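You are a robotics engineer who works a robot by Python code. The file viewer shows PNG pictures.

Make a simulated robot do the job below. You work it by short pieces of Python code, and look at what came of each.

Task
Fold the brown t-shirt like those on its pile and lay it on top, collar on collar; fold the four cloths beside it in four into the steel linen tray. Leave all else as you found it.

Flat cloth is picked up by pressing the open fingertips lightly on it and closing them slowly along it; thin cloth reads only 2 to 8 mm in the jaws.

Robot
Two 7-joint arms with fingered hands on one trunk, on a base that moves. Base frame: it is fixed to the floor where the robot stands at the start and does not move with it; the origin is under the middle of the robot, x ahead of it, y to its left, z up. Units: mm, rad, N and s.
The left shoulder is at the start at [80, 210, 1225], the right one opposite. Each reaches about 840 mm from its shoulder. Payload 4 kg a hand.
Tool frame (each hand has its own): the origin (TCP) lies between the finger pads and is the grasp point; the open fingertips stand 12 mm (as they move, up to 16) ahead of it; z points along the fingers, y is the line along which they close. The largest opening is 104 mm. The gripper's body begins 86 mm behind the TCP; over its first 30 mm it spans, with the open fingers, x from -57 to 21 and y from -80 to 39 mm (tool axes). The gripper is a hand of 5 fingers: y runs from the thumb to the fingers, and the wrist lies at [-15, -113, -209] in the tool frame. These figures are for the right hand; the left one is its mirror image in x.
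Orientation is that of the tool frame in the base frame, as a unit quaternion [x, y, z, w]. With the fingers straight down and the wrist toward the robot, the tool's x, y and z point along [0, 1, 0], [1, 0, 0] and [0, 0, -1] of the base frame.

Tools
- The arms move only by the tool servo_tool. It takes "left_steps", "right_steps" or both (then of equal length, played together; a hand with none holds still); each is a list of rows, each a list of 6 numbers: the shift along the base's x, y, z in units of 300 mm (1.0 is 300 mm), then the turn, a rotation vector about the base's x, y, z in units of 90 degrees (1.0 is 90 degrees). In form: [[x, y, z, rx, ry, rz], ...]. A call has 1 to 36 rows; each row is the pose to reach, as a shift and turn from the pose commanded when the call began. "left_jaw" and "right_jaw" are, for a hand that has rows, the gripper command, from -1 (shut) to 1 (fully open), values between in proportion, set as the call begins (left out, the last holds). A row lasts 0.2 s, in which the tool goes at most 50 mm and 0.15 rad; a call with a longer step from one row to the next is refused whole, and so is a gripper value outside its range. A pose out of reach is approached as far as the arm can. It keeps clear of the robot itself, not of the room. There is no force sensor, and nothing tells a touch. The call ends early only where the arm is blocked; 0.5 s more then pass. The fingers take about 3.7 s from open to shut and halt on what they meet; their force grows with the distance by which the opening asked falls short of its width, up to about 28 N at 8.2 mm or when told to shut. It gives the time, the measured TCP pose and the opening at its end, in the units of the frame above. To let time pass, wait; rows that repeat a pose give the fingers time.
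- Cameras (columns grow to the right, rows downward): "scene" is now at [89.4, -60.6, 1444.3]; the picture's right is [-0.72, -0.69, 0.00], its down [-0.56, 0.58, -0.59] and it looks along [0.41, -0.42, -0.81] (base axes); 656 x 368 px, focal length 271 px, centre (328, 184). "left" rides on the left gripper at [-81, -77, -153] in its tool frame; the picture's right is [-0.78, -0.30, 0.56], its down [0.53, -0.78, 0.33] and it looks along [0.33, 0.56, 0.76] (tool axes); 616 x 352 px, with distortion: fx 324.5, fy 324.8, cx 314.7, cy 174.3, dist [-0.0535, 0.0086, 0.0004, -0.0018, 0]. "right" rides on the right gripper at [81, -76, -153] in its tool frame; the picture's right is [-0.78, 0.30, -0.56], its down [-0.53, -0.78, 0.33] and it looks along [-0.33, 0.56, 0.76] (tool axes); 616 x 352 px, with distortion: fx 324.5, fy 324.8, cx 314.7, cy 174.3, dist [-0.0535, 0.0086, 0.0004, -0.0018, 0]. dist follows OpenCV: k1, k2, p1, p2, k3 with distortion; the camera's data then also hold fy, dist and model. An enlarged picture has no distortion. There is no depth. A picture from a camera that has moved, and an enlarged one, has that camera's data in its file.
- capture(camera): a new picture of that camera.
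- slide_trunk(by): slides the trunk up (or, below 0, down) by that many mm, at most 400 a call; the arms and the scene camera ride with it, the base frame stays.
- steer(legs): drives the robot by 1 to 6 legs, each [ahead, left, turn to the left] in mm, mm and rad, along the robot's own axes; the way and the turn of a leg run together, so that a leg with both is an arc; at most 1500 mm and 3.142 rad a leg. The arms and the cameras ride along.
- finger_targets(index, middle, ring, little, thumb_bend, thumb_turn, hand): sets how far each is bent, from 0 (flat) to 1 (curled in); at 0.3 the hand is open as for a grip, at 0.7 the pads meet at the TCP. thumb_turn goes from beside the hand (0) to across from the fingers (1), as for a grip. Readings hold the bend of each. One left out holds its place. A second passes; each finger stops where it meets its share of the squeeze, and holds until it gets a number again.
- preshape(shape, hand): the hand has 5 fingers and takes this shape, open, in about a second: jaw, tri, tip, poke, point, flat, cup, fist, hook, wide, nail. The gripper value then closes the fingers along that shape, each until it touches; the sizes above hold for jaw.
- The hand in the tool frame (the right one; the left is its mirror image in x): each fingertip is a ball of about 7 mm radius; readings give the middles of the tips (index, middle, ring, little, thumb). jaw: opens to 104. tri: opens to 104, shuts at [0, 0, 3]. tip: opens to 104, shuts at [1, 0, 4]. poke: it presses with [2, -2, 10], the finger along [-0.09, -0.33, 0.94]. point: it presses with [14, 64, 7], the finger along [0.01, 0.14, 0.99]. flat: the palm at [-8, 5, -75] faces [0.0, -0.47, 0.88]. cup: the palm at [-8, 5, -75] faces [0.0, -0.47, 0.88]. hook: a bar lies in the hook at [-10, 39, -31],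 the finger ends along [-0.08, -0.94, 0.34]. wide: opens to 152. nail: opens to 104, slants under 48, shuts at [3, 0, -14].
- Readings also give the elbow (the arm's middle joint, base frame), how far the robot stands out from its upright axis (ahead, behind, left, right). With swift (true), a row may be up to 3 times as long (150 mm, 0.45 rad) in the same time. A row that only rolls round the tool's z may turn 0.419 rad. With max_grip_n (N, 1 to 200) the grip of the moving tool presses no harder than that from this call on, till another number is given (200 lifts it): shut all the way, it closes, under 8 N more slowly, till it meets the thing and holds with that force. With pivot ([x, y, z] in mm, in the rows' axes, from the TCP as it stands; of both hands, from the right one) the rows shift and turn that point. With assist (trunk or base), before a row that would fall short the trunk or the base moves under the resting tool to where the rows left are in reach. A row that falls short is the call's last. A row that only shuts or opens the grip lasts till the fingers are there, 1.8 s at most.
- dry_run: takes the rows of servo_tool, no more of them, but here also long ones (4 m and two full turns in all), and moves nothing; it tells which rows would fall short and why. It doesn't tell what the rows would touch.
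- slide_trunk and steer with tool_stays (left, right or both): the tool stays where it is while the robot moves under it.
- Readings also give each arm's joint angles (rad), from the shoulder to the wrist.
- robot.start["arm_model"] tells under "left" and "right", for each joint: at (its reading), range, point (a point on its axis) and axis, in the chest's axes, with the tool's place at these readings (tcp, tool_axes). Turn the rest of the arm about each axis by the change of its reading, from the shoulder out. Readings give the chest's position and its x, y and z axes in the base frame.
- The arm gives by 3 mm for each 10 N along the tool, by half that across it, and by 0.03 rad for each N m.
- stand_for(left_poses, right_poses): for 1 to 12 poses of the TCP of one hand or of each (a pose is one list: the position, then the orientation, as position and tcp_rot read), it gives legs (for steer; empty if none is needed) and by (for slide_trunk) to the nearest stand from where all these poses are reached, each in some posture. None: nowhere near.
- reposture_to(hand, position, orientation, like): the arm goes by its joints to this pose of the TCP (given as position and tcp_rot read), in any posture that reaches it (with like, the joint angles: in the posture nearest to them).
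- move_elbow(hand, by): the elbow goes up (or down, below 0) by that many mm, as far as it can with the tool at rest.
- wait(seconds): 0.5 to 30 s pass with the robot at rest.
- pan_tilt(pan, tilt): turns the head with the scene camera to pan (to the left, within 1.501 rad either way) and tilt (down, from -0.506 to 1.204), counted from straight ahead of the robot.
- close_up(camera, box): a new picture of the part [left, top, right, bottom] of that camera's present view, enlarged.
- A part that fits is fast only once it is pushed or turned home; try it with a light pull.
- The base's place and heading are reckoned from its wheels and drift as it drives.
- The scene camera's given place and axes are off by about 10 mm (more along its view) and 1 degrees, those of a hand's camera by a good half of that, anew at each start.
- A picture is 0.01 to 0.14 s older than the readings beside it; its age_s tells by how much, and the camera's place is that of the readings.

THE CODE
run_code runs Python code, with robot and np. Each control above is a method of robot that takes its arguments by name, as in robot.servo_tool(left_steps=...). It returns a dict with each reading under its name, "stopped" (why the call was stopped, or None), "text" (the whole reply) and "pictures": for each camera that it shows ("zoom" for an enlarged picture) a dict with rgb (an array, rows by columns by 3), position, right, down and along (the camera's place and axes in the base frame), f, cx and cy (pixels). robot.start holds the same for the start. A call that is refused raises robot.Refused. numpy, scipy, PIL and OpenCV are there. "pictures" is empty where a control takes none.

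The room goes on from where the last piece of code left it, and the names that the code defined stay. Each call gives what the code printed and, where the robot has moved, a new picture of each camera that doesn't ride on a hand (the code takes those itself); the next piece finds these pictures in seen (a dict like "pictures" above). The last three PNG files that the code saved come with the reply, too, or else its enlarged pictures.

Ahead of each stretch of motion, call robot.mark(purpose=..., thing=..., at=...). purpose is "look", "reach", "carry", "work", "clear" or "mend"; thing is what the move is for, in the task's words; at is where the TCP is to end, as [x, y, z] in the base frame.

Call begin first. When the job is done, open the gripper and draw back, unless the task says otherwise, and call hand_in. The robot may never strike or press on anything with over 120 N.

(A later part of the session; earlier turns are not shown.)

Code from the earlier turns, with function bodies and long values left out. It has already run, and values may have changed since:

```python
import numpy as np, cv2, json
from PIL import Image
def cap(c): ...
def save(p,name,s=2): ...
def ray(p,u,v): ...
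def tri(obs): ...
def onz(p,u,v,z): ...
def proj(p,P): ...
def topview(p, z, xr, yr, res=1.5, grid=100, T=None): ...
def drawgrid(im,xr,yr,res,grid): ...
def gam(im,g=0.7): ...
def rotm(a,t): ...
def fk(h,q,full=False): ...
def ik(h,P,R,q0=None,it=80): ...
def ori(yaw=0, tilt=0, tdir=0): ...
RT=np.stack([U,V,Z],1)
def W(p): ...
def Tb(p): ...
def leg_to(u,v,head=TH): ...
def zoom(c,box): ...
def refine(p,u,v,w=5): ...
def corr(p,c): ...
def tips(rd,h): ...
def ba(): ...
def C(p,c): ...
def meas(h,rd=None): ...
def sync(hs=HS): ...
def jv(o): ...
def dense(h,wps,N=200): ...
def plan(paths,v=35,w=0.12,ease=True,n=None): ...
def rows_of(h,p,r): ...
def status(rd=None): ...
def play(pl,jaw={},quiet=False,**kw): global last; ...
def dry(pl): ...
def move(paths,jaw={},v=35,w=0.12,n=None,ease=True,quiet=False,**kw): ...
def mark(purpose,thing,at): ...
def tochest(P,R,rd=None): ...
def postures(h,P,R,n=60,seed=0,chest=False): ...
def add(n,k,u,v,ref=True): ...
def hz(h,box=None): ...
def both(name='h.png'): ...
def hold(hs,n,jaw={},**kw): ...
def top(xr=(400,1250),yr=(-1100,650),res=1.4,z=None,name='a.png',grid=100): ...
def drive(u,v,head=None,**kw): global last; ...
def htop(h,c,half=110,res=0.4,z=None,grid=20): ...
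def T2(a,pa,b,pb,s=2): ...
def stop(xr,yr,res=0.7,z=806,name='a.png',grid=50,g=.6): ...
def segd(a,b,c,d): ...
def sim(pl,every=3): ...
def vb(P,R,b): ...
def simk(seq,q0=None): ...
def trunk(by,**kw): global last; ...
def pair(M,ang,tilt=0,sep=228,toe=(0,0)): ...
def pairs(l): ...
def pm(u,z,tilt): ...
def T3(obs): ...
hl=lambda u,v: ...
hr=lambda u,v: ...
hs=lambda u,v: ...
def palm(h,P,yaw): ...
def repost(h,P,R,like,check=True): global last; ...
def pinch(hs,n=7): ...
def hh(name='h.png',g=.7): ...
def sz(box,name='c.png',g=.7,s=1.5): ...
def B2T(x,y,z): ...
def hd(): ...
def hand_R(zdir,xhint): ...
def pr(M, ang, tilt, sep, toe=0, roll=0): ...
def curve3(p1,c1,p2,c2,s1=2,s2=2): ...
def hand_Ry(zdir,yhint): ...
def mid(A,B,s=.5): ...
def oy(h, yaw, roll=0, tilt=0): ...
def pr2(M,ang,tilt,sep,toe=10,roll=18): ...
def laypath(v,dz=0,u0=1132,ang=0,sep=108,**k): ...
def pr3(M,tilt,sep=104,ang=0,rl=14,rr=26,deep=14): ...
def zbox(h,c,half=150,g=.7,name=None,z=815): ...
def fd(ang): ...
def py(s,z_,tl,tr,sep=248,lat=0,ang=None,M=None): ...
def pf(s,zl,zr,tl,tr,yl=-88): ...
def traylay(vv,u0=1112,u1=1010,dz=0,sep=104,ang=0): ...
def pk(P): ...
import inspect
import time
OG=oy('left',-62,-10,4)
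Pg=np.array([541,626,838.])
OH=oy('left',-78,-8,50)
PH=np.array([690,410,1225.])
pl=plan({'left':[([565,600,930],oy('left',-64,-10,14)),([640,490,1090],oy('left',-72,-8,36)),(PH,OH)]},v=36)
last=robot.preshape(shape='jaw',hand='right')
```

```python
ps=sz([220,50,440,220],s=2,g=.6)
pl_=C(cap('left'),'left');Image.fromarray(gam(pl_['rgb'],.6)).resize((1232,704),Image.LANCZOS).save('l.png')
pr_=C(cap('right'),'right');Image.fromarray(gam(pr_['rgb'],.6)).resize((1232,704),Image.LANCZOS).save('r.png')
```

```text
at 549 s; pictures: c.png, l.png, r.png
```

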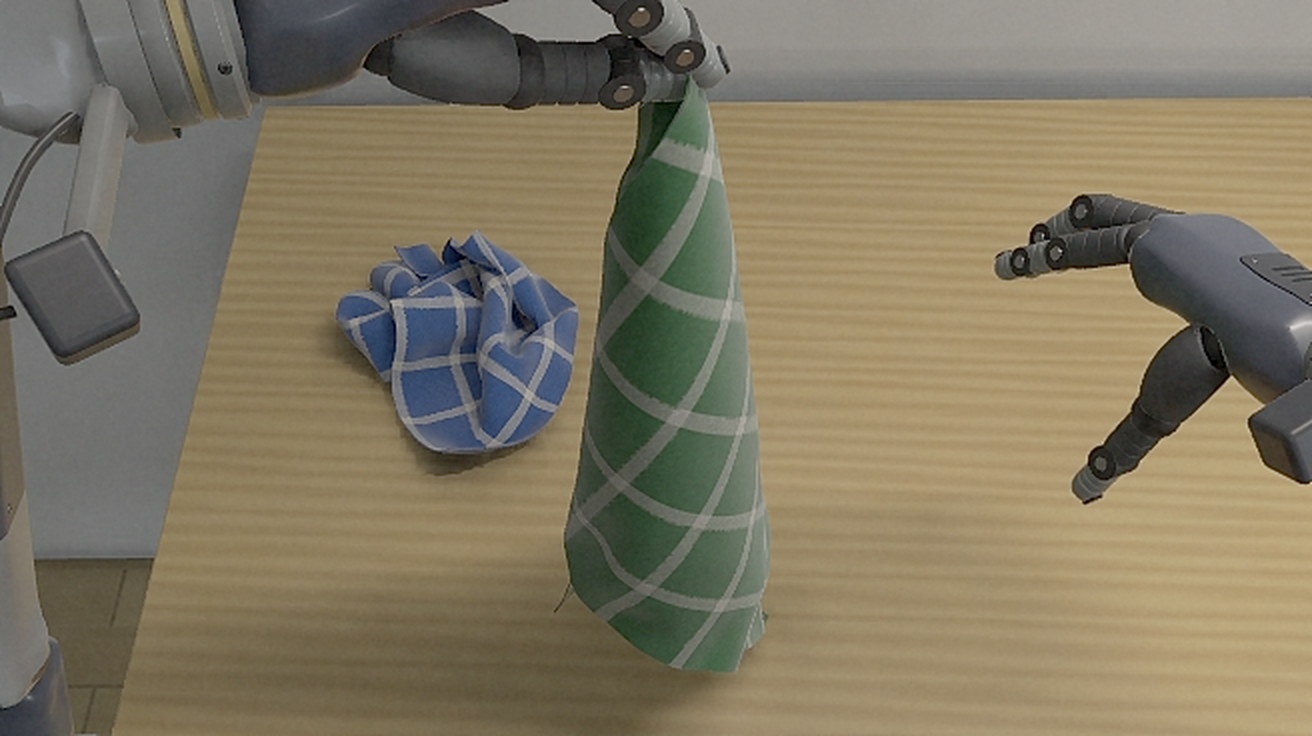

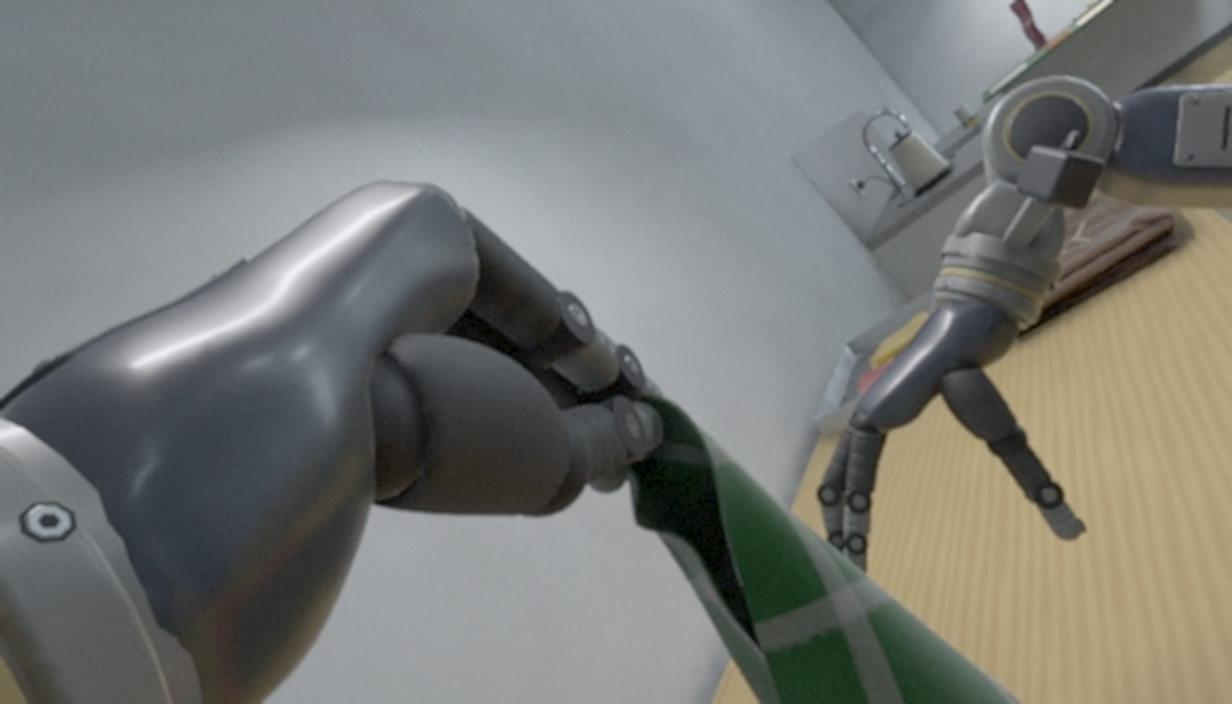

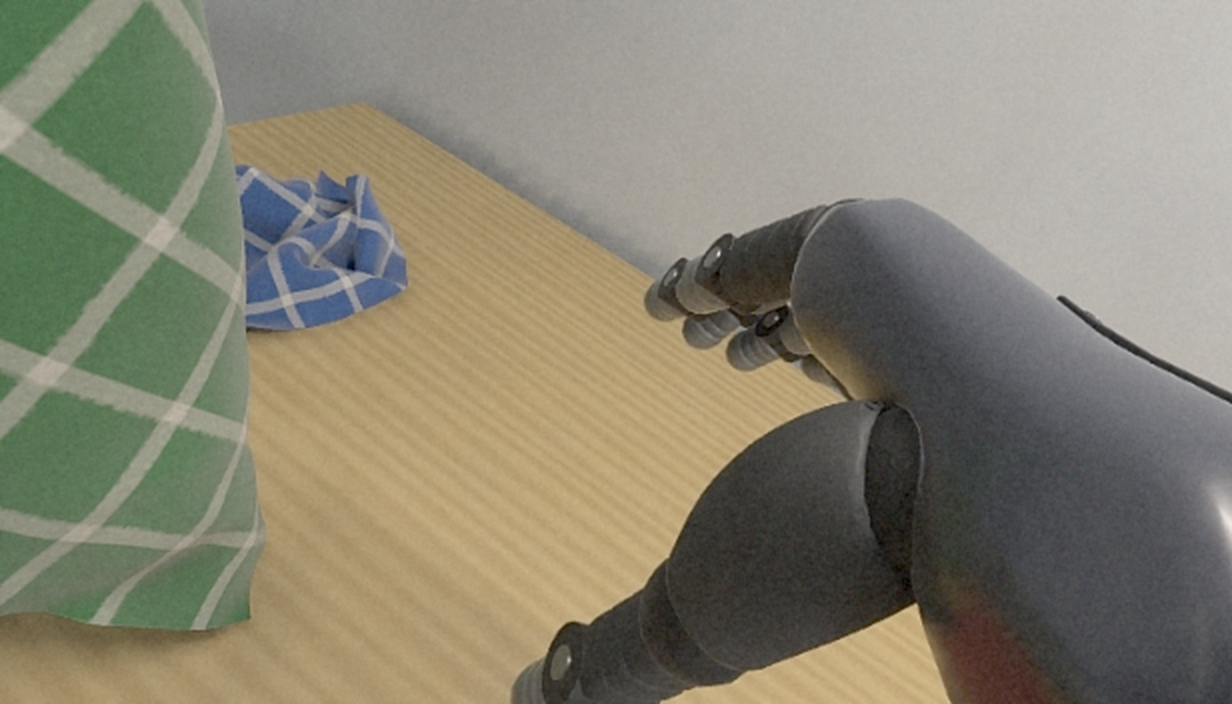

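```python
for P,yaw,roll,tilt in (([800,370,1225],5,10,52),([800,420,1225],5,10,55),([780,450,1225],0,15,58),([820,400,1225],15,15,58)):
    print(P,yaw,roll,tilt)
    pl=plan({'left':[(np.array(P,float),oy('left',yaw,roll,tilt))],'right':[(np.array([P[0]-110,P[1]-90,985.]),oy('right',75,-35,10))]})
    sim(pl,100)
```

```text
[800, 370, 1225] 5 10 52
0  l [ 694.  408. 1225.] e0/0.00 elb[ 241.  276. -244.] q4 1.95 q6 -1.26 | r [ 724.  215. 1028.] e0/0.00 elb[ 103. -295. -286.] q4 2.02 q6 -1.32 | gap 189 3 4
11  l [ 800.  370. 1225.] e0/0.00 elb[ 252.  152. -238.] q4 1.85 q6 -1.25 | r [690. 280. 985.] e0/0.00 elb[  68. -232. -299.] q4 2.14 q6 -1.38 | gap 115 4 2
[800, 420, 1225] 5 10 55
0  l [ 694.  410. 1225.] e0/0.00 elb[ 241.  276. -244.] q4 1.95 q6 -1.26 | r [ 724.  217. 1028.] e0/0.00 elb[ 103. -295. -287.] q4 2.02 q6 -1.32 | gap 189 3 4
11  l [ 800.  420. 1225.] e0/0.00 elb[ 229.  177. -258.] q4 1.98 q6 -1.13 | r [690. 330. 985.] e0/0.00 elb[  73. -238. -299.] q4 2.14 q6 -1.27 | gap 107 4 2
[780, 450, 1225] 0 15 58
0  l [ 693.  412. 1225.] e0/0.00 elb[ 240.  277. -245.] q4 1.95 q6 -1.27 | r [ 723.  218. 1028.] e0/0.00 elb[ 103. -294. -287.] q4 2.02 q6 -1.32 | gap 189 3 4
11  l [ 780.  450. 1225.] e0/0.00 elb[ 189.  205. -279.] q4 2.14 q6 -0.93 | r [670. 360. 985.] e0/0.00 elb[  53. -205. -299.] q4 2.19 q6 -1.27 | gap 116 4 2
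[820, 400, 1225] 15 15 58
0  l [ 695.  410. 1225.] e0/0.00 elb[ 241.  276. -245.] q4 1.95 q6 -1.26 | r [ 725.  216. 1028.] e0/0.00 elb[ 104. -295. -286.] q4 2.01 q6 -1.32 | gap 188 3 4
12  l [ 820.  400. 1225.] e0/0.00 elb[ 227.  151. -254.] q4 1.82 q6 -1.08 | r [710. 310. 985.] e0/0.00 elb[  92. -271. -293.] q4 2.08 q6 -1.24 | gap 94 4 2
at 549 s; pictures: none, as the robot has not moved
```

```python
PH=np.array([795,400,1225.]);OH=oy('left',5,5,52)
PR=np.array([655,315,985.]);OR_=oy('right',78,-38,8)
mark('reach','green cloth (second corner)',PR)
pl=plan({'left':[(PH,OH)],'right':[(PR,OR_)]},v=30,w=.11)
sim(pl,4);r=dry(pl)
if 'every row is in reach' in r['text']:
    play(pl,{'right':30})
```

```text
0  l [ 693.  410. 1225.] e0/0.00 elb[ 242.  276. -244.] q4 1.95 q6 -1.27 | r [ 723.  215. 1028.] e0/0.00 elb[ 103. -294. -287.] q4 2.02 q6 -1.33 | gap 189 3 4
4  l [ 726.  407. 1225.] e0/0.00 elb[ 224.  257. -259.] q4 2.12 q6 -1.09 | r [ 702.  247. 1015.] e0/0.00 elb[  86. -266. -295.] q4 2.11 q6 -1.34 | gap 169 3 2
8  l [ 759.  403. 1225.] e0/0.00 elb[ 228.  215. -260.] q4 2.14 q6 -1.10 | r [ 679.  280. 1000.] e0/0.00 elb[  64. -219. -300.] q4 2.19 q6 -1.39 | gap 163 3 2
12  l [ 792.  400. 1225.] e0/0.00 elb[ 250.  167. -242.] q4 1.93 q6 -1.30 | r [657. 312. 986.] e0/0.00 elb[  34. -157. -292.] q4 2.25 q6 -1.43 | gap 115 4 2
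13  l [ 795.  400. 1225.] e0/0.00 elb[ 253.  162. -239.] q4 1.90 q6 -1.32 | r [655. 315. 985.] e0/0.00 elb[  30. -152. -291.] q4 2.26 q6 -1.43 | gap 115 4 2
14 rows: every row is in reach
left fingertips at the last pose, as now bent (base frame): [[894.0, 48.0, 1232.0], [888.0, 69.0, 1221.0], [896.0, 84.0, 1224.0], [894.0, 101.0, 1232.0], [887.0, 54.0, 1227.0]]
right fingertips at the last pose, as now bent (base frame): [[758.0, 87.0, 988.0], [769.0, 78.0, 998.0], [777.0, 71.0, 1011.0], [775.0, 66.0, 1035.0], [694.0, -11.0, 977.0]]
left [ 792.8  400.3 1227.1] err [-2.2  0.3  2.1] [-0.001 -0.009 -0.001] open 0.0 elbow [ 494.  571. 1015.] q [-0.32  0.7  -0.49  1.92 -0.7  -1.33  0.66]
right [653.9 318.8 987.3] err [-1.1  3.8  2.3] [-0.004  0.009 -0.004] open 29.5 elbow [275. 249. 963.] q [ 1.09 -0.2  -1.06  2.27  0.5  -1.43 -1.51]
t 552.6 base [239. 405.] 0.7 chest z 1254.8 stopped None
at 553 s; pictures: scene
```

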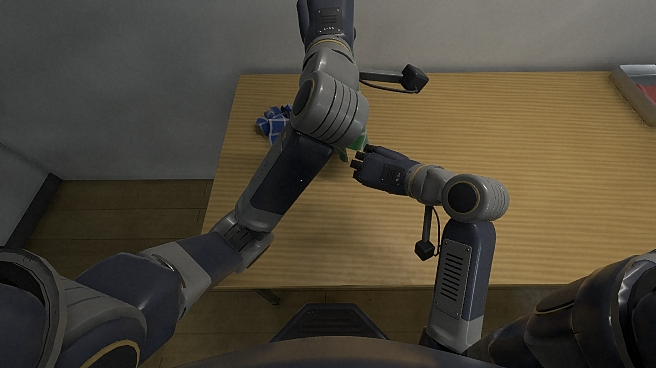

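```python
time.sleep(1.5)
ps=sz([220,50,440,220],s=2,g=.6)
pr_=C(cap('right'),'right');Image.fromarray(gam(pr_['rgb'],.6)).resize((1232,704),Image.LANCZOS).save('r.png')
```

```text
at 555 s; pictures: c.png, r.png
```

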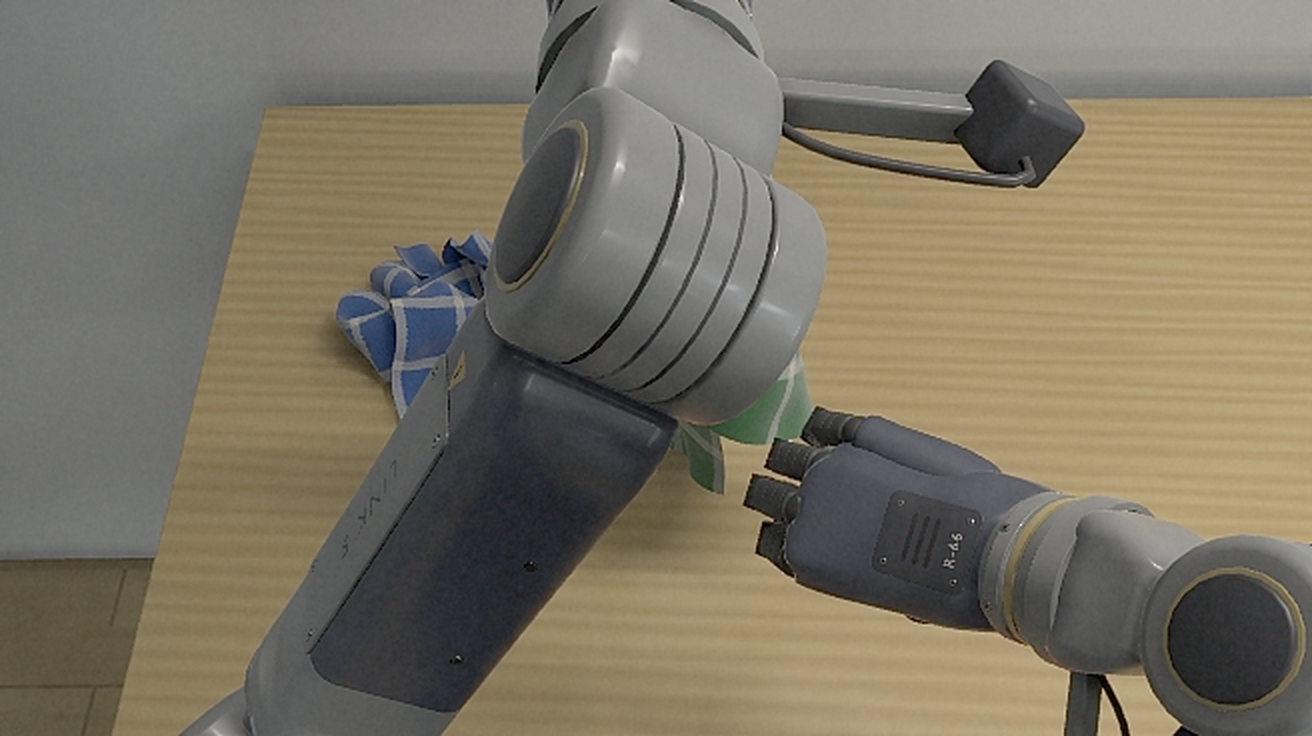

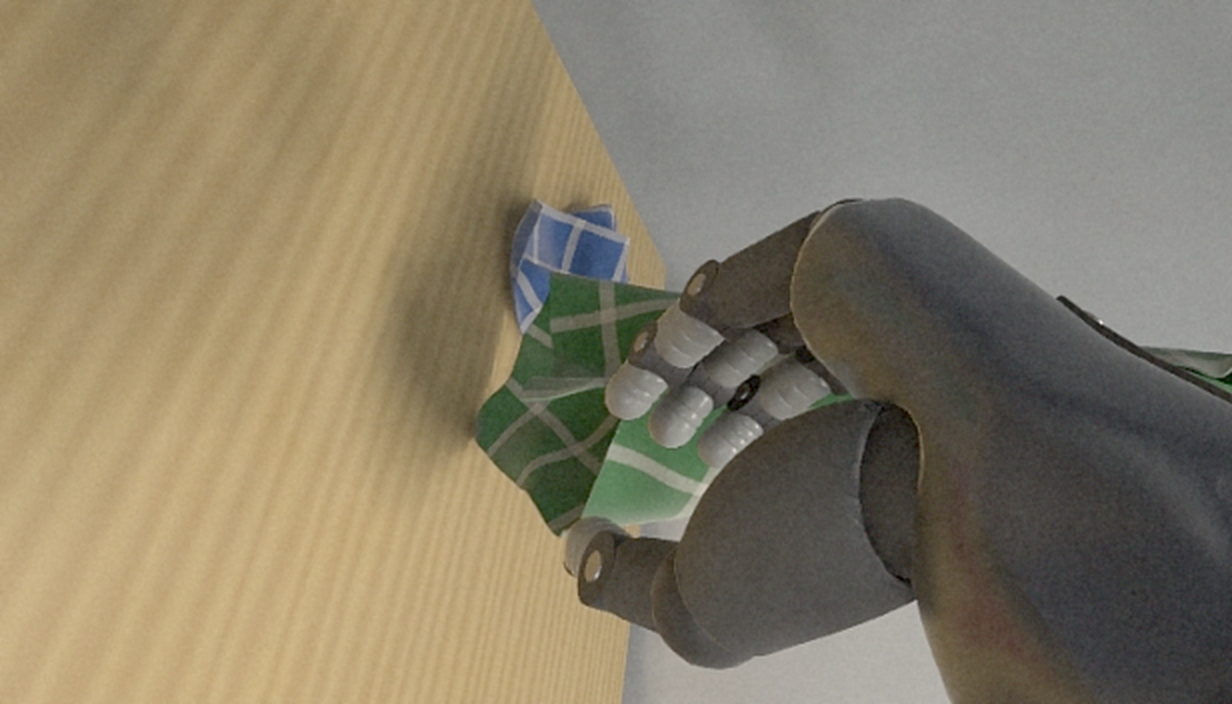

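```python
import cv2
def upr(h,at,half=120,size=800,g=.6,name=None,sharp=True):
    p=C(cap(h),h);o=np.array(p['position'],float);d=W(np.array(at,float))-o;D=np.linalg.norm(d);d/=D
    rt=np.cross(d,[0,0,1.]);rt/=np.linalg.norm(rt);dw=np.cross(d,rt);F=size/2*D/half
    jj,ii=np.meshgrid(np.arange(size)+.5,np.arange(size)+.5)
    P=o+D*(d+((jj-size/2)/F)[...,None]*rt+((ii-size/2)/F)[...,None]*dw)
    if sharp:
        uv=proj(p,P[::size-1,::size-1].reshape(-1,3));H_,W_=p['rgb'].shape[:2]
        box=[max(0,uv[:,0].min()),max(0,uv[:,1].min()),min(W_,uv[:,0].max()),min(H_,uv[:,1].max())];p=C(zoom(h,box),h)
    uv=proj(p,P.reshape(-1,3)).reshape(size,size,2).astype(np.float32)
    im=cv2.remap(p['rgb'],uv[...,0]-.5,uv[...,1]-.5,cv2.INTER_CUBIC)
    Image.fromarray(gam(im,g)).save(name or h[0]+'.png')
    return {'rgb':im,'position':o,'right':rt,'down':dw,'along':d,'f':F,'cx':size/2,'cy':size/2}
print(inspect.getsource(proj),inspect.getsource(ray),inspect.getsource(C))
ur=upr('right',[770,400,1000],200)
ul=upr('left',[780,400,1160],110)
```

```text
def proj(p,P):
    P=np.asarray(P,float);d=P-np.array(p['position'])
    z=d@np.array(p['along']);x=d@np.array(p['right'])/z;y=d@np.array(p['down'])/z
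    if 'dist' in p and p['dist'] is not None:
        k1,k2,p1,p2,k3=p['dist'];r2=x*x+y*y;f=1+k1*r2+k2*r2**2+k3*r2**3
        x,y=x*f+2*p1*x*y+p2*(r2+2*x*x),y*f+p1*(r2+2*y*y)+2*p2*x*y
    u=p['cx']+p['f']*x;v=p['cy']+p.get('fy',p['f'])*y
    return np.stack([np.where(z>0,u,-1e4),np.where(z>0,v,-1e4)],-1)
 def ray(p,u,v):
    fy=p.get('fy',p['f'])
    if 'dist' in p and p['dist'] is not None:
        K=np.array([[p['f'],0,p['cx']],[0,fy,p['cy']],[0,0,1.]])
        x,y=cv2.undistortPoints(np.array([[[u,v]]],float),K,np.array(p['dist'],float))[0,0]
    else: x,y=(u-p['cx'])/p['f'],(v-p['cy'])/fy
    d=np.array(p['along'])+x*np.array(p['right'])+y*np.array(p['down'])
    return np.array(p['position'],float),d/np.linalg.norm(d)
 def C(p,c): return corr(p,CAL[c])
at 558 s; pictures: r.png, l.png
```

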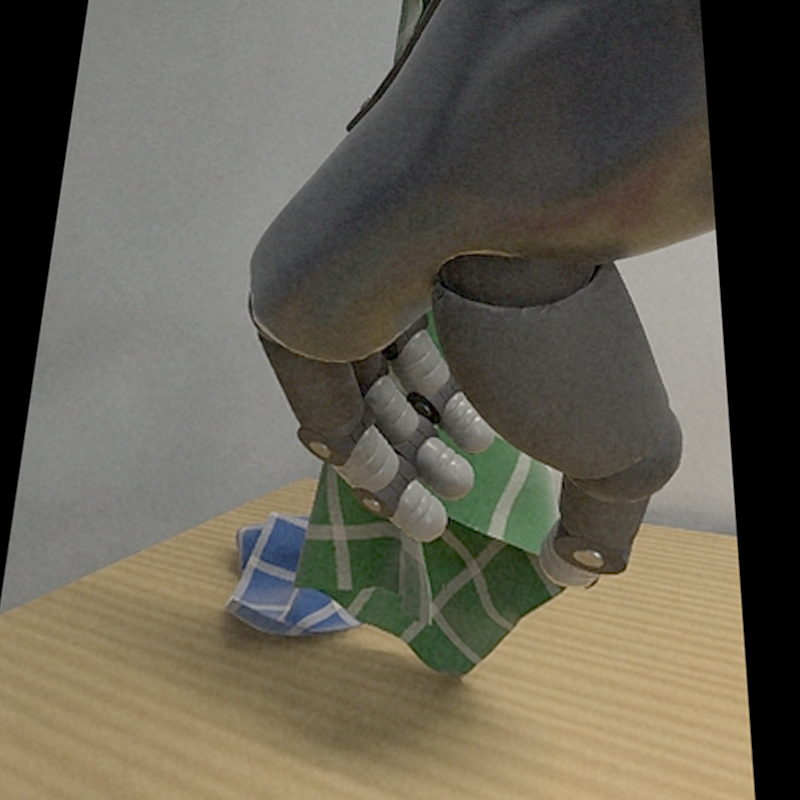

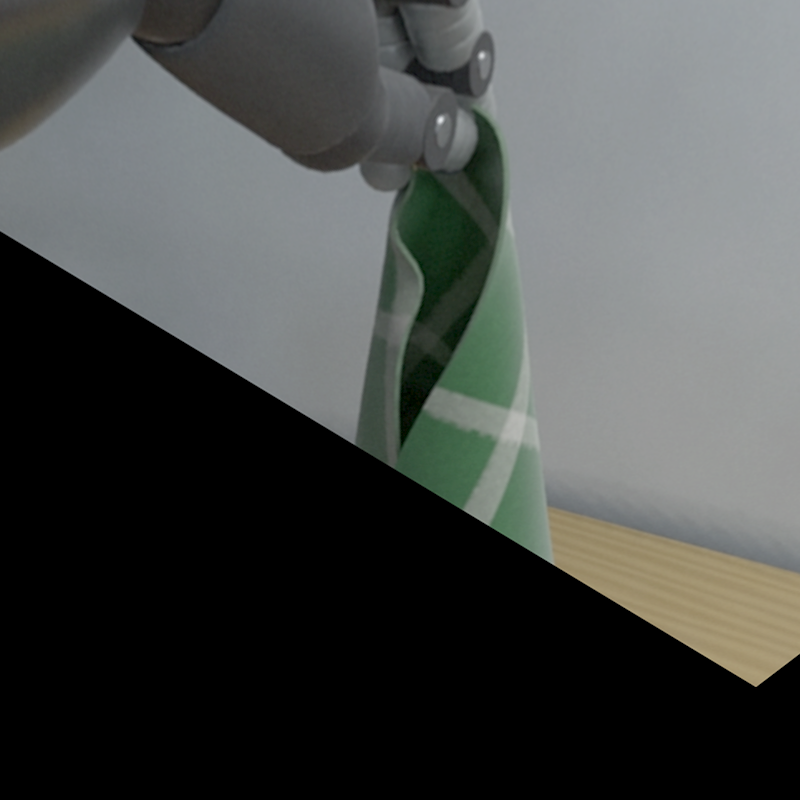

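```python
print(T3([(ur,296,587),(ps,722/2,492/2)]))
print(T3([(ur,345,590),(ps,695/2,485/2)]))
ps=sz([310,130,385,172],s=2,g=.6)
ur=upr('right',[750,410,930],90)
```

```text
(array([686. , 387.8, 952.3]), [18.6, 18.6])
(array([720. , 396.1, 926.7]), [8.0, 8.0])
at 561 s; pictures: c.png, r.png
```

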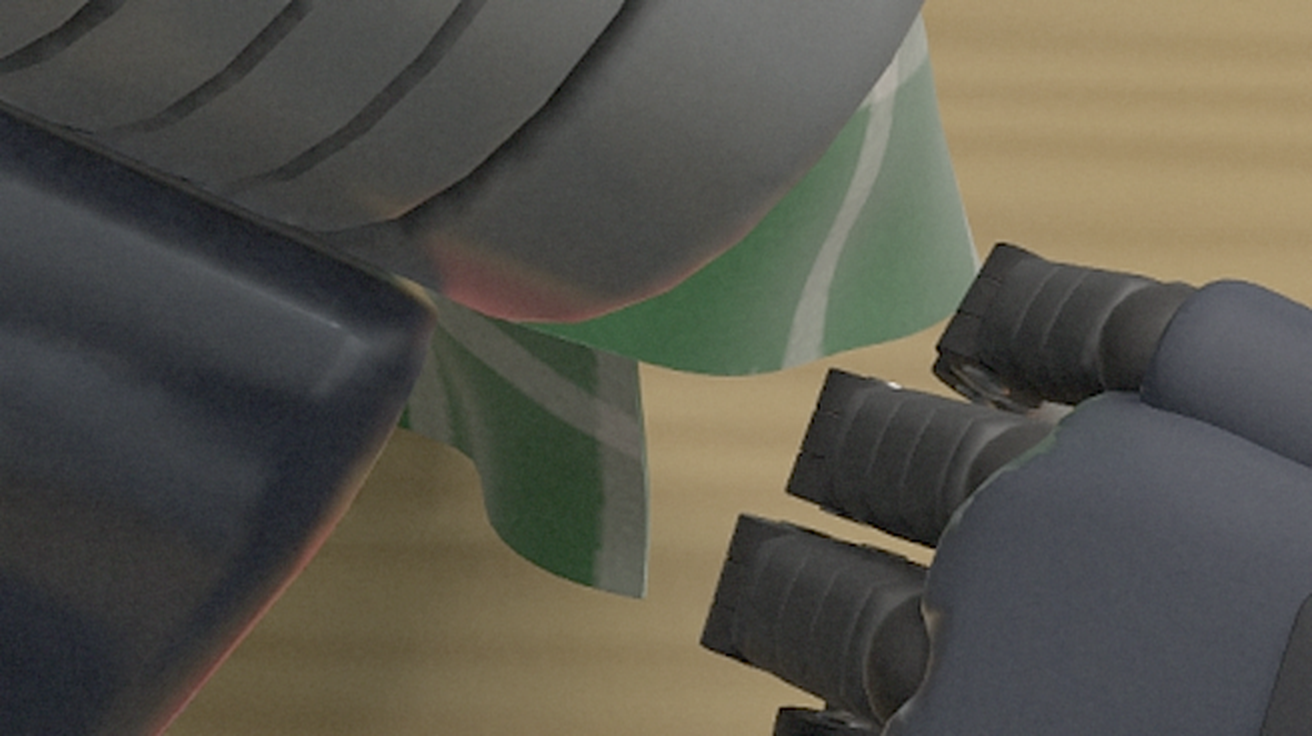

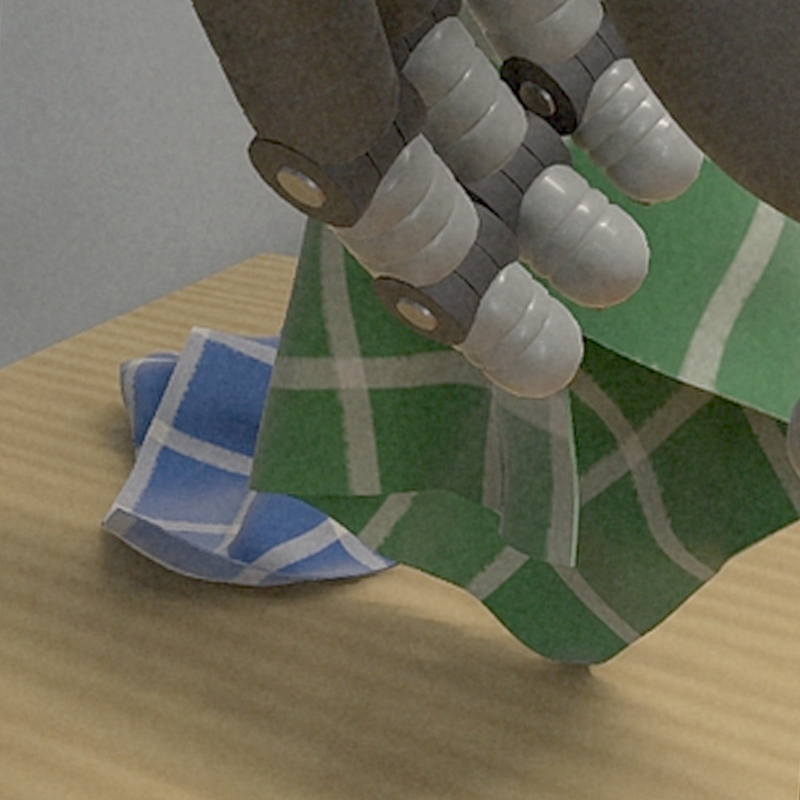

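```python
print('left lip corner',T3([(ur,577,567),(ps,645/2,598/2)]))
print('right lip stripe end',T3([(ur,698,385),(ps,800/2,368/2)]))
cv=curve3(ur,[(585,335),(640,362),(698,385),(750,403),(788,418)],ps,[(490,318),(560,338),(640,360),(730,375),(800,368),(880,342),(950,318)],s1=1,s2=2)
for z in (940,960,980): print(z,Tb(onz(ps,490/2,318/2,z)).round(0),Tb(onz(ps,640/2,360/2,z)).round(0))
print(Tb(ur['position']).round(0))
```

```text
left lip corner (array([742.4, 366.6, 900.7]), [3.7, 3.7])
right lip stripe end (array([752.2, 346.5, 943.2]), [3.6, 3.6])
(585, 335) [([738.5, 362.6, 956.7], 0.1)]
(640, 362) [([743.4, 352.7, 951.2], 0.1)]
(698, 385) [([750.9, 342.7, 945.7], 0.0)]
(750, 403) [([758.1, 333.9, 940.9], 0.1)]
(788, 418) [([764.0, 327.2, 936.8], 0.1)]
940 [761. 394. 940.] [753. 372. 940.]
960 [745. 394. 960.] [738. 373. 960.]
980 [729. 395. 980.] [723. 375. 980.]
[ 494.  272. 1046.]
at 561 s; pictures: none, as the robot has not moved
```

```python
for P,yaw,ry,rr in (([830,400,1225],22,55,-45),([830,400,1225],30,60,-50),([830,360,1235],30,60,-50),([850,400,1235],40,65,-50),([830,440,1235],35,60,-55)):
    P=np.array(P,float);c=P+70*fd(180+yaw)-[0,0,243]
    print(P,yaw,ry,rr,c.round(0))
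    pl=plan({'left':[(P,oy('left',yaw,5,52))],'right':[(c,oy('right',ry,rr,0))]})
    sim(pl,100)
```

```text
[ 830.  400. 1225.] 22 55 -45 [765. 374. 982.]
0  l [ 799.  400. 1225.] e0/0.00 elb[ 257.  159. -236.] q4 1.87 q6 -1.34 | r [668. 322. 985.] e0/0.00 elb[  36. -167. -294.] q4 2.23 q6 -1.35 | gap 108 4 2
4  l [ 830.  400. 1225.] e0/0.00 elb[ 279.  127. -208.] q4 1.58 q6 -1.48 | r [765. 374. 982.] e0/0.00 elb[ 213. -277. -260.] q4 1.85 q6 -1.30 | gap -25 1 1
[ 830.  400. 1225.] 30 60 -50 [769. 365. 982.]
0  l [ 799.  400. 1225.] e0/0.00 elb[ 258.  157. -235.] q4 1.86 q6 -1.36 | r [668. 321. 985.] e0/0.00 elb[  35. -164. -294.] q4 2.23 q6 -1.35 | gap 108 1 2
4  l [ 830.  400. 1225.] e0/0.00 elb[ 284.  109. -193.] q4 1.45 q6 -1.59 | r [769. 365. 982.] e0/0.00 elb[ 186. -283. -270.] q4 1.88 q6 -1.17 | gap -20 1 1
[ 830.  360. 1235.] 30 60 -50 [769. 325. 992.]
0  l [ 799.  395. 1226.] e0/0.00 elb[ 260.  154. -233.] q4 1.85 q6 -1.36 | r [668. 316. 986.] e0/0.00 elb[  36. -166. -294.] q4 2.24 q6 -1.36 | gap 108 1 2
4  l [ 830.  360. 1235.] e0/0.00 elb[ 289.   83. -171.] q4 1.30 q6 -1.63 | r [769. 325. 992.] e0/0.00 elb[ 164. -294. -275.] q4 1.95 q6 -1.16 | gap -13 1 1
[ 850.  400. 1235.] 40 65 -50 [796. 355. 992.]
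0  l [ 800.  400. 1226.] e0/0.00 elb[ 259.  156. -234.] q4 1.85 q6 -1.36 | r [668. 319. 986.] e0/0.00 elb[  38. -169. -295.] q4 2.23 q6 -1.37 | gap 110 4 2
5  l [ 850.  400. 1235.] e0/0.00 elb[ 299.   84. -159.] q4 1.18 q6 -1.68 | r [796. 355. 992.] e0/0.00 elb[ 200. -297. -260.] q4 1.84 q6 -1.10 | gap -16 1 1
[ 830.  440. 1235.] 35 60 -55 [773. 400. 992.]
0  l [ 798.  404. 1226.] e0/0.00 elb[ 257.  159. -236.] q4 1.87 q6 -1.35 | r [666. 323. 986.] e0/0.00 elb[  32. -160. -293.] q4 2.24 q6 -1.36 | gap 110 1 2
5  l [ 830.  440. 1235.] e0/0.00 elb[ 289.  119. -193.] q4 1.49 q6 -1.63 | r [773. 400. 992.] e0/0.00 elb[ 210. -266. -263.] q4 1.81 q6 -1.21 | gap -32 1 1
at 561 s; pictures: none, as the robot has not moved
```

```python
for P,yaw,ry,rr in (([830,400,1225],22,55,-85),([830,400,1235],25,60,-90),([840,380,1245],25,60,-90),([850,400,1245],35,70,-90),([820,420,1245],25,65,-90)):
    P=np.array(P,float);c=P+70*fd(180+yaw)-[0,0,243]
    print(P,yaw,ry,rr,c.round(0))
    pl=plan({'left':[(P,oy('left',yaw,5,52))],'right':[(c,oy('right',ry,rr,0))]})
    sim(pl,100);r=dry(pl)
print(last['right_joint angles'])
```

```text
[ 830.  400. 1225.] 22 55 -85 [765. 374. 982.]
0  l [ 797.  400. 1225.] e0/0.00 elb[ 255.  161. -238.] q4 1.89 q6 -1.33 | r [660. 318. 985.] e0/0.00 elb[  24. -144. -288.] q4 2.26 q6 -1.37 | gap 115 4 2
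9  l [ 830.  400. 1225.] e0/0.00 elb[ 279.  127. -208.] q4 1.58 q6 -1.48 | r [765. 374. 982.] e0/0.00 elb[ -11.   -9. -206.] q4 1.66 q6 0.09 | gap 27 1 2
10 rows: every row is in reach
left fingertips at the last pose, as now bent (base frame): [[929.0, 37.0, 1231.0], [916.0, 55.0, 1221.0], [920.0, 72.0, 1224.0], [913.0, 88.0, 1232.0], [921.0, 41.0, 1227.0]]
right fingertips at the last pose, as now bent (base frame): [[872.0, 57.0, 977.0], [872.0, 56.0, 994.0], [871.0, 58.0, 1011.0], [868.0, 69.0, 1027.0], [833.0, 34.0, 983.0]]
[ 830.  400. 1235.] 25 60 -90 [767. 370. 992.]
0  l [ 797.  400. 1225.] e0/0.00 elb[ 256.  161. -237.] q4 1.89 q6 -1.33 | r [660. 318. 985.] e0/0.00 elb[  23. -144. -288.] q4 2.26 q6 -1.37 | gap 116 4 2
9  l [ 830.  400. 1235.] e0/0.00 elb[ 285.  118. -197.] q4 1.53 q6 -1.54 | r [767. 370. 992.] e0/0.00 elb[ -14.  -62. -245.] q4 1.69 q6 0.07 | gap 46 1 2
10 rows: every row is in reach
left fingertips at the last pose, as now bent (base frame): [[929.0, 38.0, 1241.0], [915.0, 55.0, 1231.0], [919.0, 72.0, 1234.0], [911.0, 88.0, 1242.0], [921.0, 41.0, 1237.0]]
right fingertips at the last pose, as now bent (base frame): [[871.0, 55.0, 988.0], [871.0, 55.0, 1005.0], [869.0, 58.0, 1021.0], [864.0, 69.0, 1036.0], [834.0, 29.0, 994.0]]
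[ 840.  380. 1245.] 25 60 -90 [ 777.  350. 1002.]
0  l [ 797.  399. 1226.] e0/0.00 elb[ 256.  160. -237.] q4 1.88 q6 -1.34 | r [661. 317. 986.] e0/0.00 elb[  25. -145. -288.] q4 2.26 q6 -1.38 | gap 116 4 2
9  l [ 840.  380. 1245.] e0/0.00 elb[ 293.  104. -180.] q4 1.43 q6 -1.54 | r [ 777.  350. 1002.] e0/0.00 elb[  -4.  -75. -256.] q4 1.73 q6 -0.00 | gap 53 1 2
10 rows: every row is in reach
left fingertips at the last pose, as now bent (base frame): [[931.0, 16.0, 1251.0], [917.0, 32.0, 1241.0], [920.0, 50.0, 1244.0], [913.0, 65.0, 1252.0], [923.0, 19.0, 1247.0]]
right fingertips at the last pose, as now bent (base frame): [[872.0, 33.0, 998.0], [873.0, 33.0, 1015.0], [870.0, 36.0, 1031.0], [866.0, 47.0, 1046.0], [836.0, 7.0, 1004.0]]
[ 850.  400. 1245.] 35 70 -90 [ 793.  360. 1002.]
0  l [ 798.  400. 1226.] e0/0.00 elb[ 257.  159. -236.] q4 1.88 q6 -1.34 | r [662. 317. 986.] e0/0.00 elb[  25. -146. -289.] q4 2.25 q6 -1.37 | gap 115 1 2
8  l [ 850.  400. 1245.] e0/0.00 elb[ 300.   93. -165.] q4 1.28 q6 -1.63 | r [ 793.  360. 1002.] e0/0.00 elb[  24. -149. -289.] q4 1.74 q6 -0.12 | gap 71 1 2
9 rows: every row is in reach
left fingertips at the last pose, as now bent (base frame): [[949.0, 32.0, 1251.0], [932.0, 46.0, 1241.0], [933.0, 64.0, 1244.0], [922.0, 78.0, 1252.0], [940.0, 34.0, 1247.0]]
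right fingertips at the last pose, as now bent (base frame): [[889.0, 38.0, 998.0], [889.0, 38.0, 1015.0], [886.0, 41.0, 1031.0], [880.0, 51.0, 1046.0], [857.0, 6.0, 1004.0]]
[ 820.  420. 1245.] 25 65 -90 [ 757.  390. 1002.]
0  l [ 796.  401. 1226.] e0/0.00 elb[ 256.  161. -237.] q4 1.89 q6 -1.34 | r [660. 319. 986.] e0/0.00 elb[  23. -143. -288.] q4 2.26 q6 -1.38 | gap 116 4 2
9  l [ 820.  420. 1245.] e0/0.00 elb[ 285.  126. -200.] q4 1.62 q6 -1.55 | r [ 757.  390. 1002.] e0/0.00 elb[ -20.  -82. -254.] q4 1.74 q6 0.00 | gap 44 1 2
10 rows: every row is in reach
left fingertips at the last pose, as now bent (base frame): [[928.0, 60.0, 1251.0], [914.0, 77.0, 1241.0], [917.0, 94.0, 1244.0], [910.0, 110.0, 1252.0], [920.0, 63.0, 1247.0]]
right fingertips at the last pose, as now bent (base frame): [[869.0, 79.0, 998.0], [869.0, 79.0, 1015.0], [866.0, 82.0, 1031.0], [861.0, 93.0, 1046.0], [834.0, 50.0, 1004.0]]
[1.089, -0.201, -1.063, 2.272, 0.496, -1.433, -1.508]
at 563 s; pictures: scene
```

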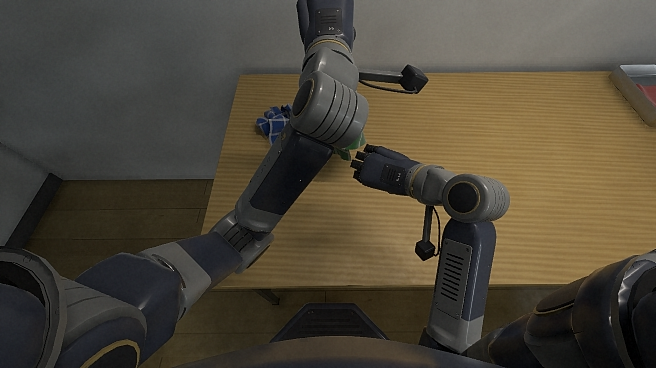

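```python
cv=curve3(ur,[(540,556),(500,520),(440,492),(365,493)],ps,[(645,598),(595,588),(540,565),(490,520),(472,458),(435,440),(400,428),(300,400)],s1=1,s2=2)
for P,yaw,ry,rr in (([810,395,1230],15,68,-50),([810,395,1230],15,68,-62),([810,380,1230],15,72,-58),([815,395,1230],20,75,-60)):
    P=np.array(P,float);c=P+66*fd(182+yaw)-[0,0,243]
    print(P,yaw,ry,rr,c.round(0))
    R_=oy('right',ry,rr,0)
    pl=plan({'left':[(P,oy('left',yaw,5,52))]*2,'right':[(c-[75,18,-28],R_),(c,R_)]})
    sim(pl,4)
```

```text
(540, 556) [([735.3, 369.4, 907.3], 0.7)]
(500, 520) [([728.6, 375.2, 917.6], 0.0)]
(440, 492) [([776.6, 412.9, 895.3], 0.1)]
(365, 493) [([771.5, 425.5, 897.9], 6.3)]
[ 810.  395. 1230.] 15 68 -50 [747. 376. 987.]
0  l [ 799.  399. 1226.] e0/0.00 elb[ 258.  158. -235.] q4 1.87 q6 -1.34 | r [656. 324. 995.] e0/0.00 elb[  27. -153. -290.] q4 2.29 q6 -1.38 | gap 100 1 2
4  l [ 810.  395. 1230.] e0/0.00 elb[ 271.  138. -219.] q4 1.73 q6 -1.44 | r [727. 374. 996.] e0/0.00 elb[  56. -111. -283.] q4 2.04 q6 -1.11 | gap 14 1 2
5  l [ 810.  395. 1230.] e0/0.00 elb[ 271.  138. -219.] q4 1.73 q6 -1.44 | r [747. 376. 987.] e0/0.00 elb[  65.  -98. -279.] q4 1.96 q6 -1.06 | gap 18 1 1
[ 810.  395. 1230.] 15 68 -62 [747. 376. 987.]
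0  l [ 797.  399. 1226.] e0/0.00 elb[ 256.  160. -237.] q4 1.88 q6 -1.34 | r [655. 320. 992.] e0/0.00 elb[  23. -145. -288.] q4 2.29 q6 -1.39 | gap 108 1 2
4  l [ 810.  395. 1230.] e0/0.00 elb[ 271.  138. -219.] q4 1.73 q6 -1.44 | r [ 673.  359. 1015.] e0/0.00 elb[ -55.  -95. -244.] q4 2.23 q6 -0.76 | gap 24 1 2
7  l [ 810.  395. 1230.] e0/0.00 elb[ 271.  138. -219.] q4 1.73 q6 -1.44 | r [747. 376. 987.] e0/0.00 elb[  19.  -94. -271.] q4 1.96 q6 -0.74 | gap 31 1 2
[ 810.  380. 1230.] 15 72 -58 [747. 361. 987.]
0  l [ 798.  396. 1226.] e0/0.00 elb[ 258.  158. -235.] q4 1.87 q6 -1.34 | r [655. 319. 993.] e0/0.00 elb[  25. -147. -289.] q4 2.29 q6 -1.40 | gap 106 1 2
4  l [ 810.  380. 1230.] e0/0.00 elb[ 273.  130. -214.] q4 1.68 q6 -1.46 | r [ 697.  351. 1008.] e0/0.00 elb[  -2. -123. -276.] q4 2.20 q6 -0.96 | gap 31 1 2
6  l [ 810.  380. 1230.] e0/0.00 elb[ 273.  130. -214.] q4 1.68 q6 -1.46 | r [747. 361. 987.] e0/0.00 elb[  45. -134. -289.] q4 2.00 q6 -0.91 | gap 40 1 2
[ 815.  395. 1230.] 20 75 -60 [754. 370. 987.]
0  l [ 799.  399. 1226.] e0/0.00 elb[ 258.  158. -235.] q4 1.87 q6 -1.34 | r [655. 320. 993.] e0/0.00 elb[  24. -146. -289.] q4 2.29 q6 -1.39 | gap 105 1 2
4  l [ 815.  395. 1230.] e0/0.00 elb[ 276.  127. -210.] q4 1.64 q6 -1.50 | r [ 703.  361. 1008.] e0/0.00 elb[   3. -130. -280.] q4 2.17 q6 -0.94 | gap 29 1 2
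6  l [ 815.  395. 1230.] e0/0.00 elb[ 276.  127. -210.] q4 1.64 q6 -1.50 | r [754. 370. 987.] e0/0.00 elb[  50. -140. -291.] q4 1.97 q6 -0.88 | gap 40 1 2
at 563 s; pictures: none, as the robot has not moved
```

```python
PH=np.array([810,382,1230.]);OH=oy('left',16,5,52)
PR=np.array([672,350,1020.]);OR_=oy('right',72,-52,0)
pl=plan({'left':[(PH,OH)],'right':[(PR,OR_)]},v=20,w=.07)
r=dry(pl)
if 'every row is in reach' in r['text']:
    play(pl,{'right':56})
    time.sleep(2)
    ur=upr('right',[750,375,970],90)
    ps=sz([310,115,405,169],s=2,g=.6)
```

```text
6 rows: every row is in reach
left fingertips at the last pose, as now bent (base frame): [[902.0, 28.0, 1236.0], [891.0, 46.0, 1226.0], [898.0, 63.0, 1229.0], [892.0, 80.0, 1237.0], [895.0, 32.0, 1232.0]]
right fingertips at the last pose, as now bent (base frame): [[770.0, 80.0, 1014.0], [778.0, 73.0, 1028.0], [783.0, 69.0, 1043.0], [785.0, 71.0, 1062.0], [743.0, 44.0, 1020.0]]
left [ 808.4  382.8 1231.1] err [-1.6  0.8  1.1] [ 0.003 -0.007 -0.007] open 0.0 elbow [ 513.  537. 1039.] q [-0.44  0.83 -0.51  1.7  -0.9  -1.47  0.81]
right [ 671.   353.7 1022.1] err [-1.   3.7  2.1] [-0.002  0.011 -0.008] open 53.8 elbow [280. 226. 959.] q [ 1.   -0.16 -1.47  2.29 -0.11 -1.22 -1.21]
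t 567.1 base [239. 405.] 0.7 chest z 1254.8 stopped None
at 569 s; pictures: scene, r.png, c.png
```

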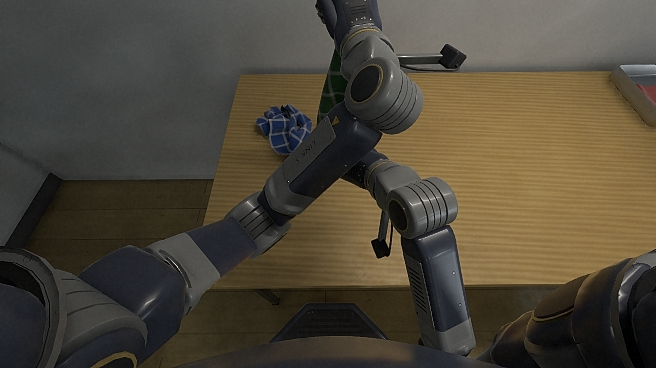

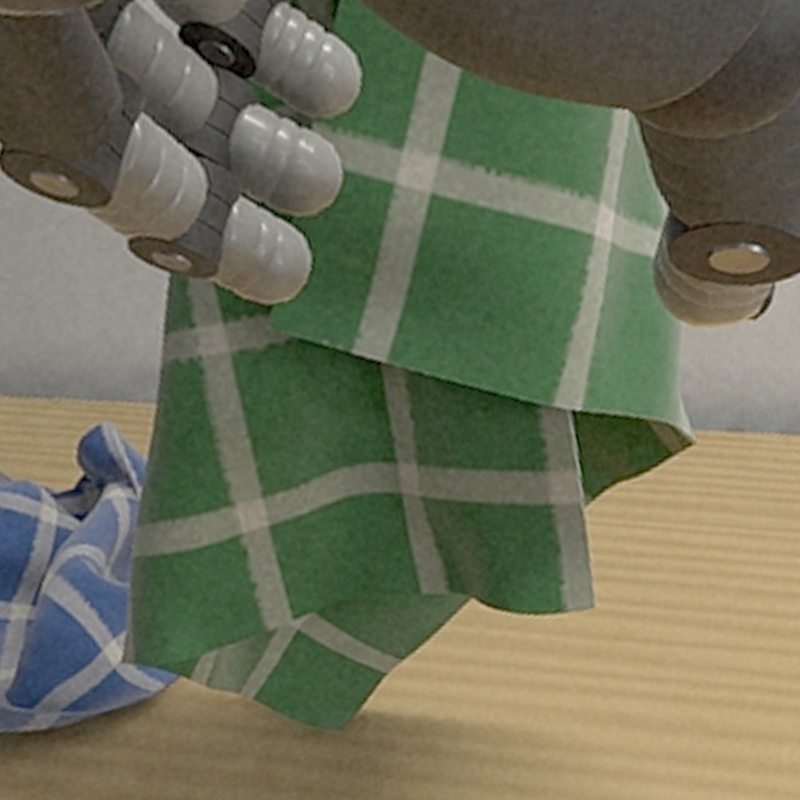

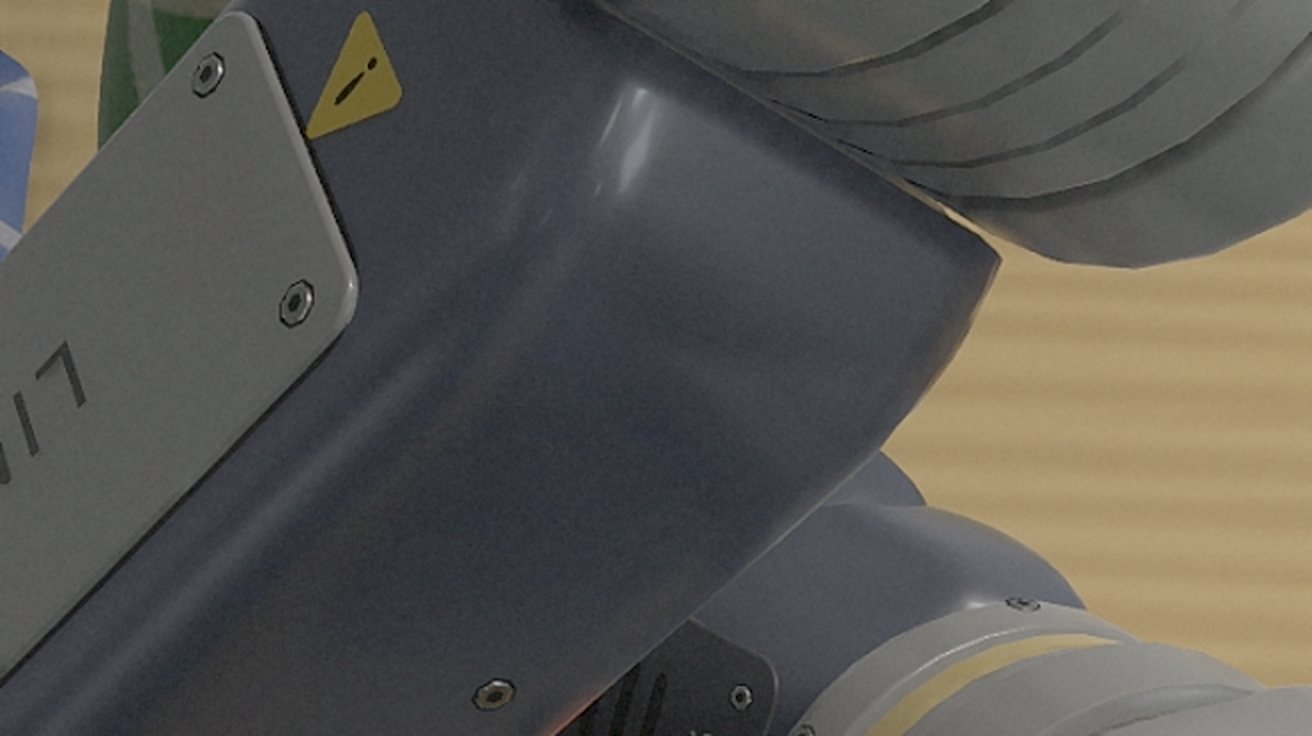

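```python
print(Tb(ur['position']).round(0))
def alongray(p,x,y,ds):
    o,d=ray(p,x,y);return [Tb(o+d*t).round(0).tolist() for t in ds]
for k,xy in {'corner':(268,331),'s1':(372,358),'s2':(570,409),'x':(419,173),'side':(320,138),'inner':(594,607),'innerx':(405,476),'innerx2':(214,340)}.items():
    print(k,alongray(ur,*xy,[250,270,290,310]))
K_=np.array([[ur['f'],0,400],[0,ur['f'],400],[0,0,1.]])
for band in (44,):
  obj=np.array([[0,0,0],[25,0,0],[25,band,0],[0,band,0],[25,band+30,0]],float)[:4];img=np.array([[268,331],[372,358],[419,173],[318,143]],float)
  ok,rv,tv,err=cv2.solvePnPGeneric(obj,img,K_,None,flags=cv2.SOLVEPNP_IPPE)
  A=np.stack([ur['right'],ur['down'],ur['along']],1)
  for r_,t_,e in zip(rv,tv,err):
    Rm=cv2.Rodrigues(r_)[0];print(Tb(ur['position']+A@t_.ravel()).round(0),(RT.T@A@Rm).T.round(2).tolist(),e)
print(Tb(tips(last,'right')).round(0))
```

```text
[ 498.  337. 1054.]
corner [[732.0, 400.0, 990.0], [750.0, 405.0, 985.0], [769.0, 410.0, 980.0], [788.0, 415.0, 975.0]]
s1 [[735.0, 379.0, 984.0], [754.0, 382.0, 978.0], [773.0, 385.0, 973.0], [791.0, 389.0, 967.0]]
s2 [[735.0, 337.0, 975.0], [754.0, 337.0, 968.0], [773.0, 337.0, 962.0], [792.0, 337.0, 956.0]]
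x [[744.0, 370.0, 1021.0], [764.0, 373.0, 1019.0], [783.0, 375.0, 1016.0], [803.0, 378.0, 1014.0]]
side [[741.0, 390.0, 1029.0], [761.0, 394.0, 1026.0], [780.0, 399.0, 1024.0], [800.0, 403.0, 1022.0]]
inner [[720.0, 330.0, 938.0], [737.0, 330.0, 928.0], [755.0, 329.0, 919.0], [773.0, 329.0, 910.0]]
innerx [[728.0, 371.0, 961.0], [746.0, 373.0, 953.0], [765.0, 376.0, 946.0], [783.0, 379.0, 938.0]]
innerx2 [[728.0, 411.0, 988.0], [746.0, 417.0, 983.0], [765.0, 422.0, 978.0], [783.0, 428.0, 973.0]]
[753. 406. 984.] [[0.35, -0.88, -0.31], [0.27, -0.22, 0.94], [-0.9, -0.41, 0.16]] [0.663]
[760. 407. 982.] [[-0.09, -0.97, -0.22], [0.2, -0.23, 0.95], [-0.98, 0.04, 0.21]] [1.38]
[[ 681.  387. 1016.]
 [ 691.  384. 1028.]
 [ 698.  381. 1043.]
 [ 699.  383. 1062.]
 [ 662.  320. 1020.]]
at 569 s; pictures: none, as the robot has not moved
```

```python
ur0=upr('right',[750,375,970],90,name='b.png')
PR=np.array([692,385,1008.]);OR_=oy('right',66,-56,0)
pl=plan({'right':[(PR,OR_)]},v=16,w=.07)
sim(pl,10);r=dry(pl)
if 'every row is in reach' in r['text']:
    play(pl)
    ur=upr('right',[750,385,975],80)
```

```text
0  l [ 810.  382. 1230.] e0/0.00 elb[ 273.  128. -213.] q4 1.68 q6 -1.47 | r [ 675.  356. 1018.] e0/0.00 elb[  27. -172. -294.] q4 2.27 q6 -1.16 | gap 13 1 2
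3  l [ 810.  382. 1230.] e0/0.00 elb[ 273.  128. -213.] q4 1.68 q6 -1.47 | r [ 692.  385. 1008.] e0/0.00 elb[  22. -151. -289.] q4 2.13 q6 -1.01 | gap -9 1 2
4 rows: every row is in reach
right fingertips at the last pose, as now bent (base frame): [[814.0, 111.0, 1002.0], [820.0, 104.0, 1016.0], [824.0, 100.0, 1032.0], [825.0, 102.0, 1052.0], [763.0, 62.0, 1008.0]]
left [ 808.5  383.1 1230.9] err [-1.5  1.1  0.9] [ 0.003 -0.007 -0.007] open 0.0 elbow [ 513.  538. 1039.] q [-0.44  0.83 -0.51  1.7  -0.9  -1.46  0.81]
right [ 691.3  389.1 1009.6] err [-0.7  4.1  1.6] [-0.     0.011 -0.007] open 53.8 elbow [267. 261. 967.] q [ 1.1  -0.29 -1.69  2.12 -0.45 -1.03 -1.08]
t 570.0 base [239. 405.] 0.7 chest z 1254.8 stopped None
at 570 s; pictures: scene, b.png, r.png
```

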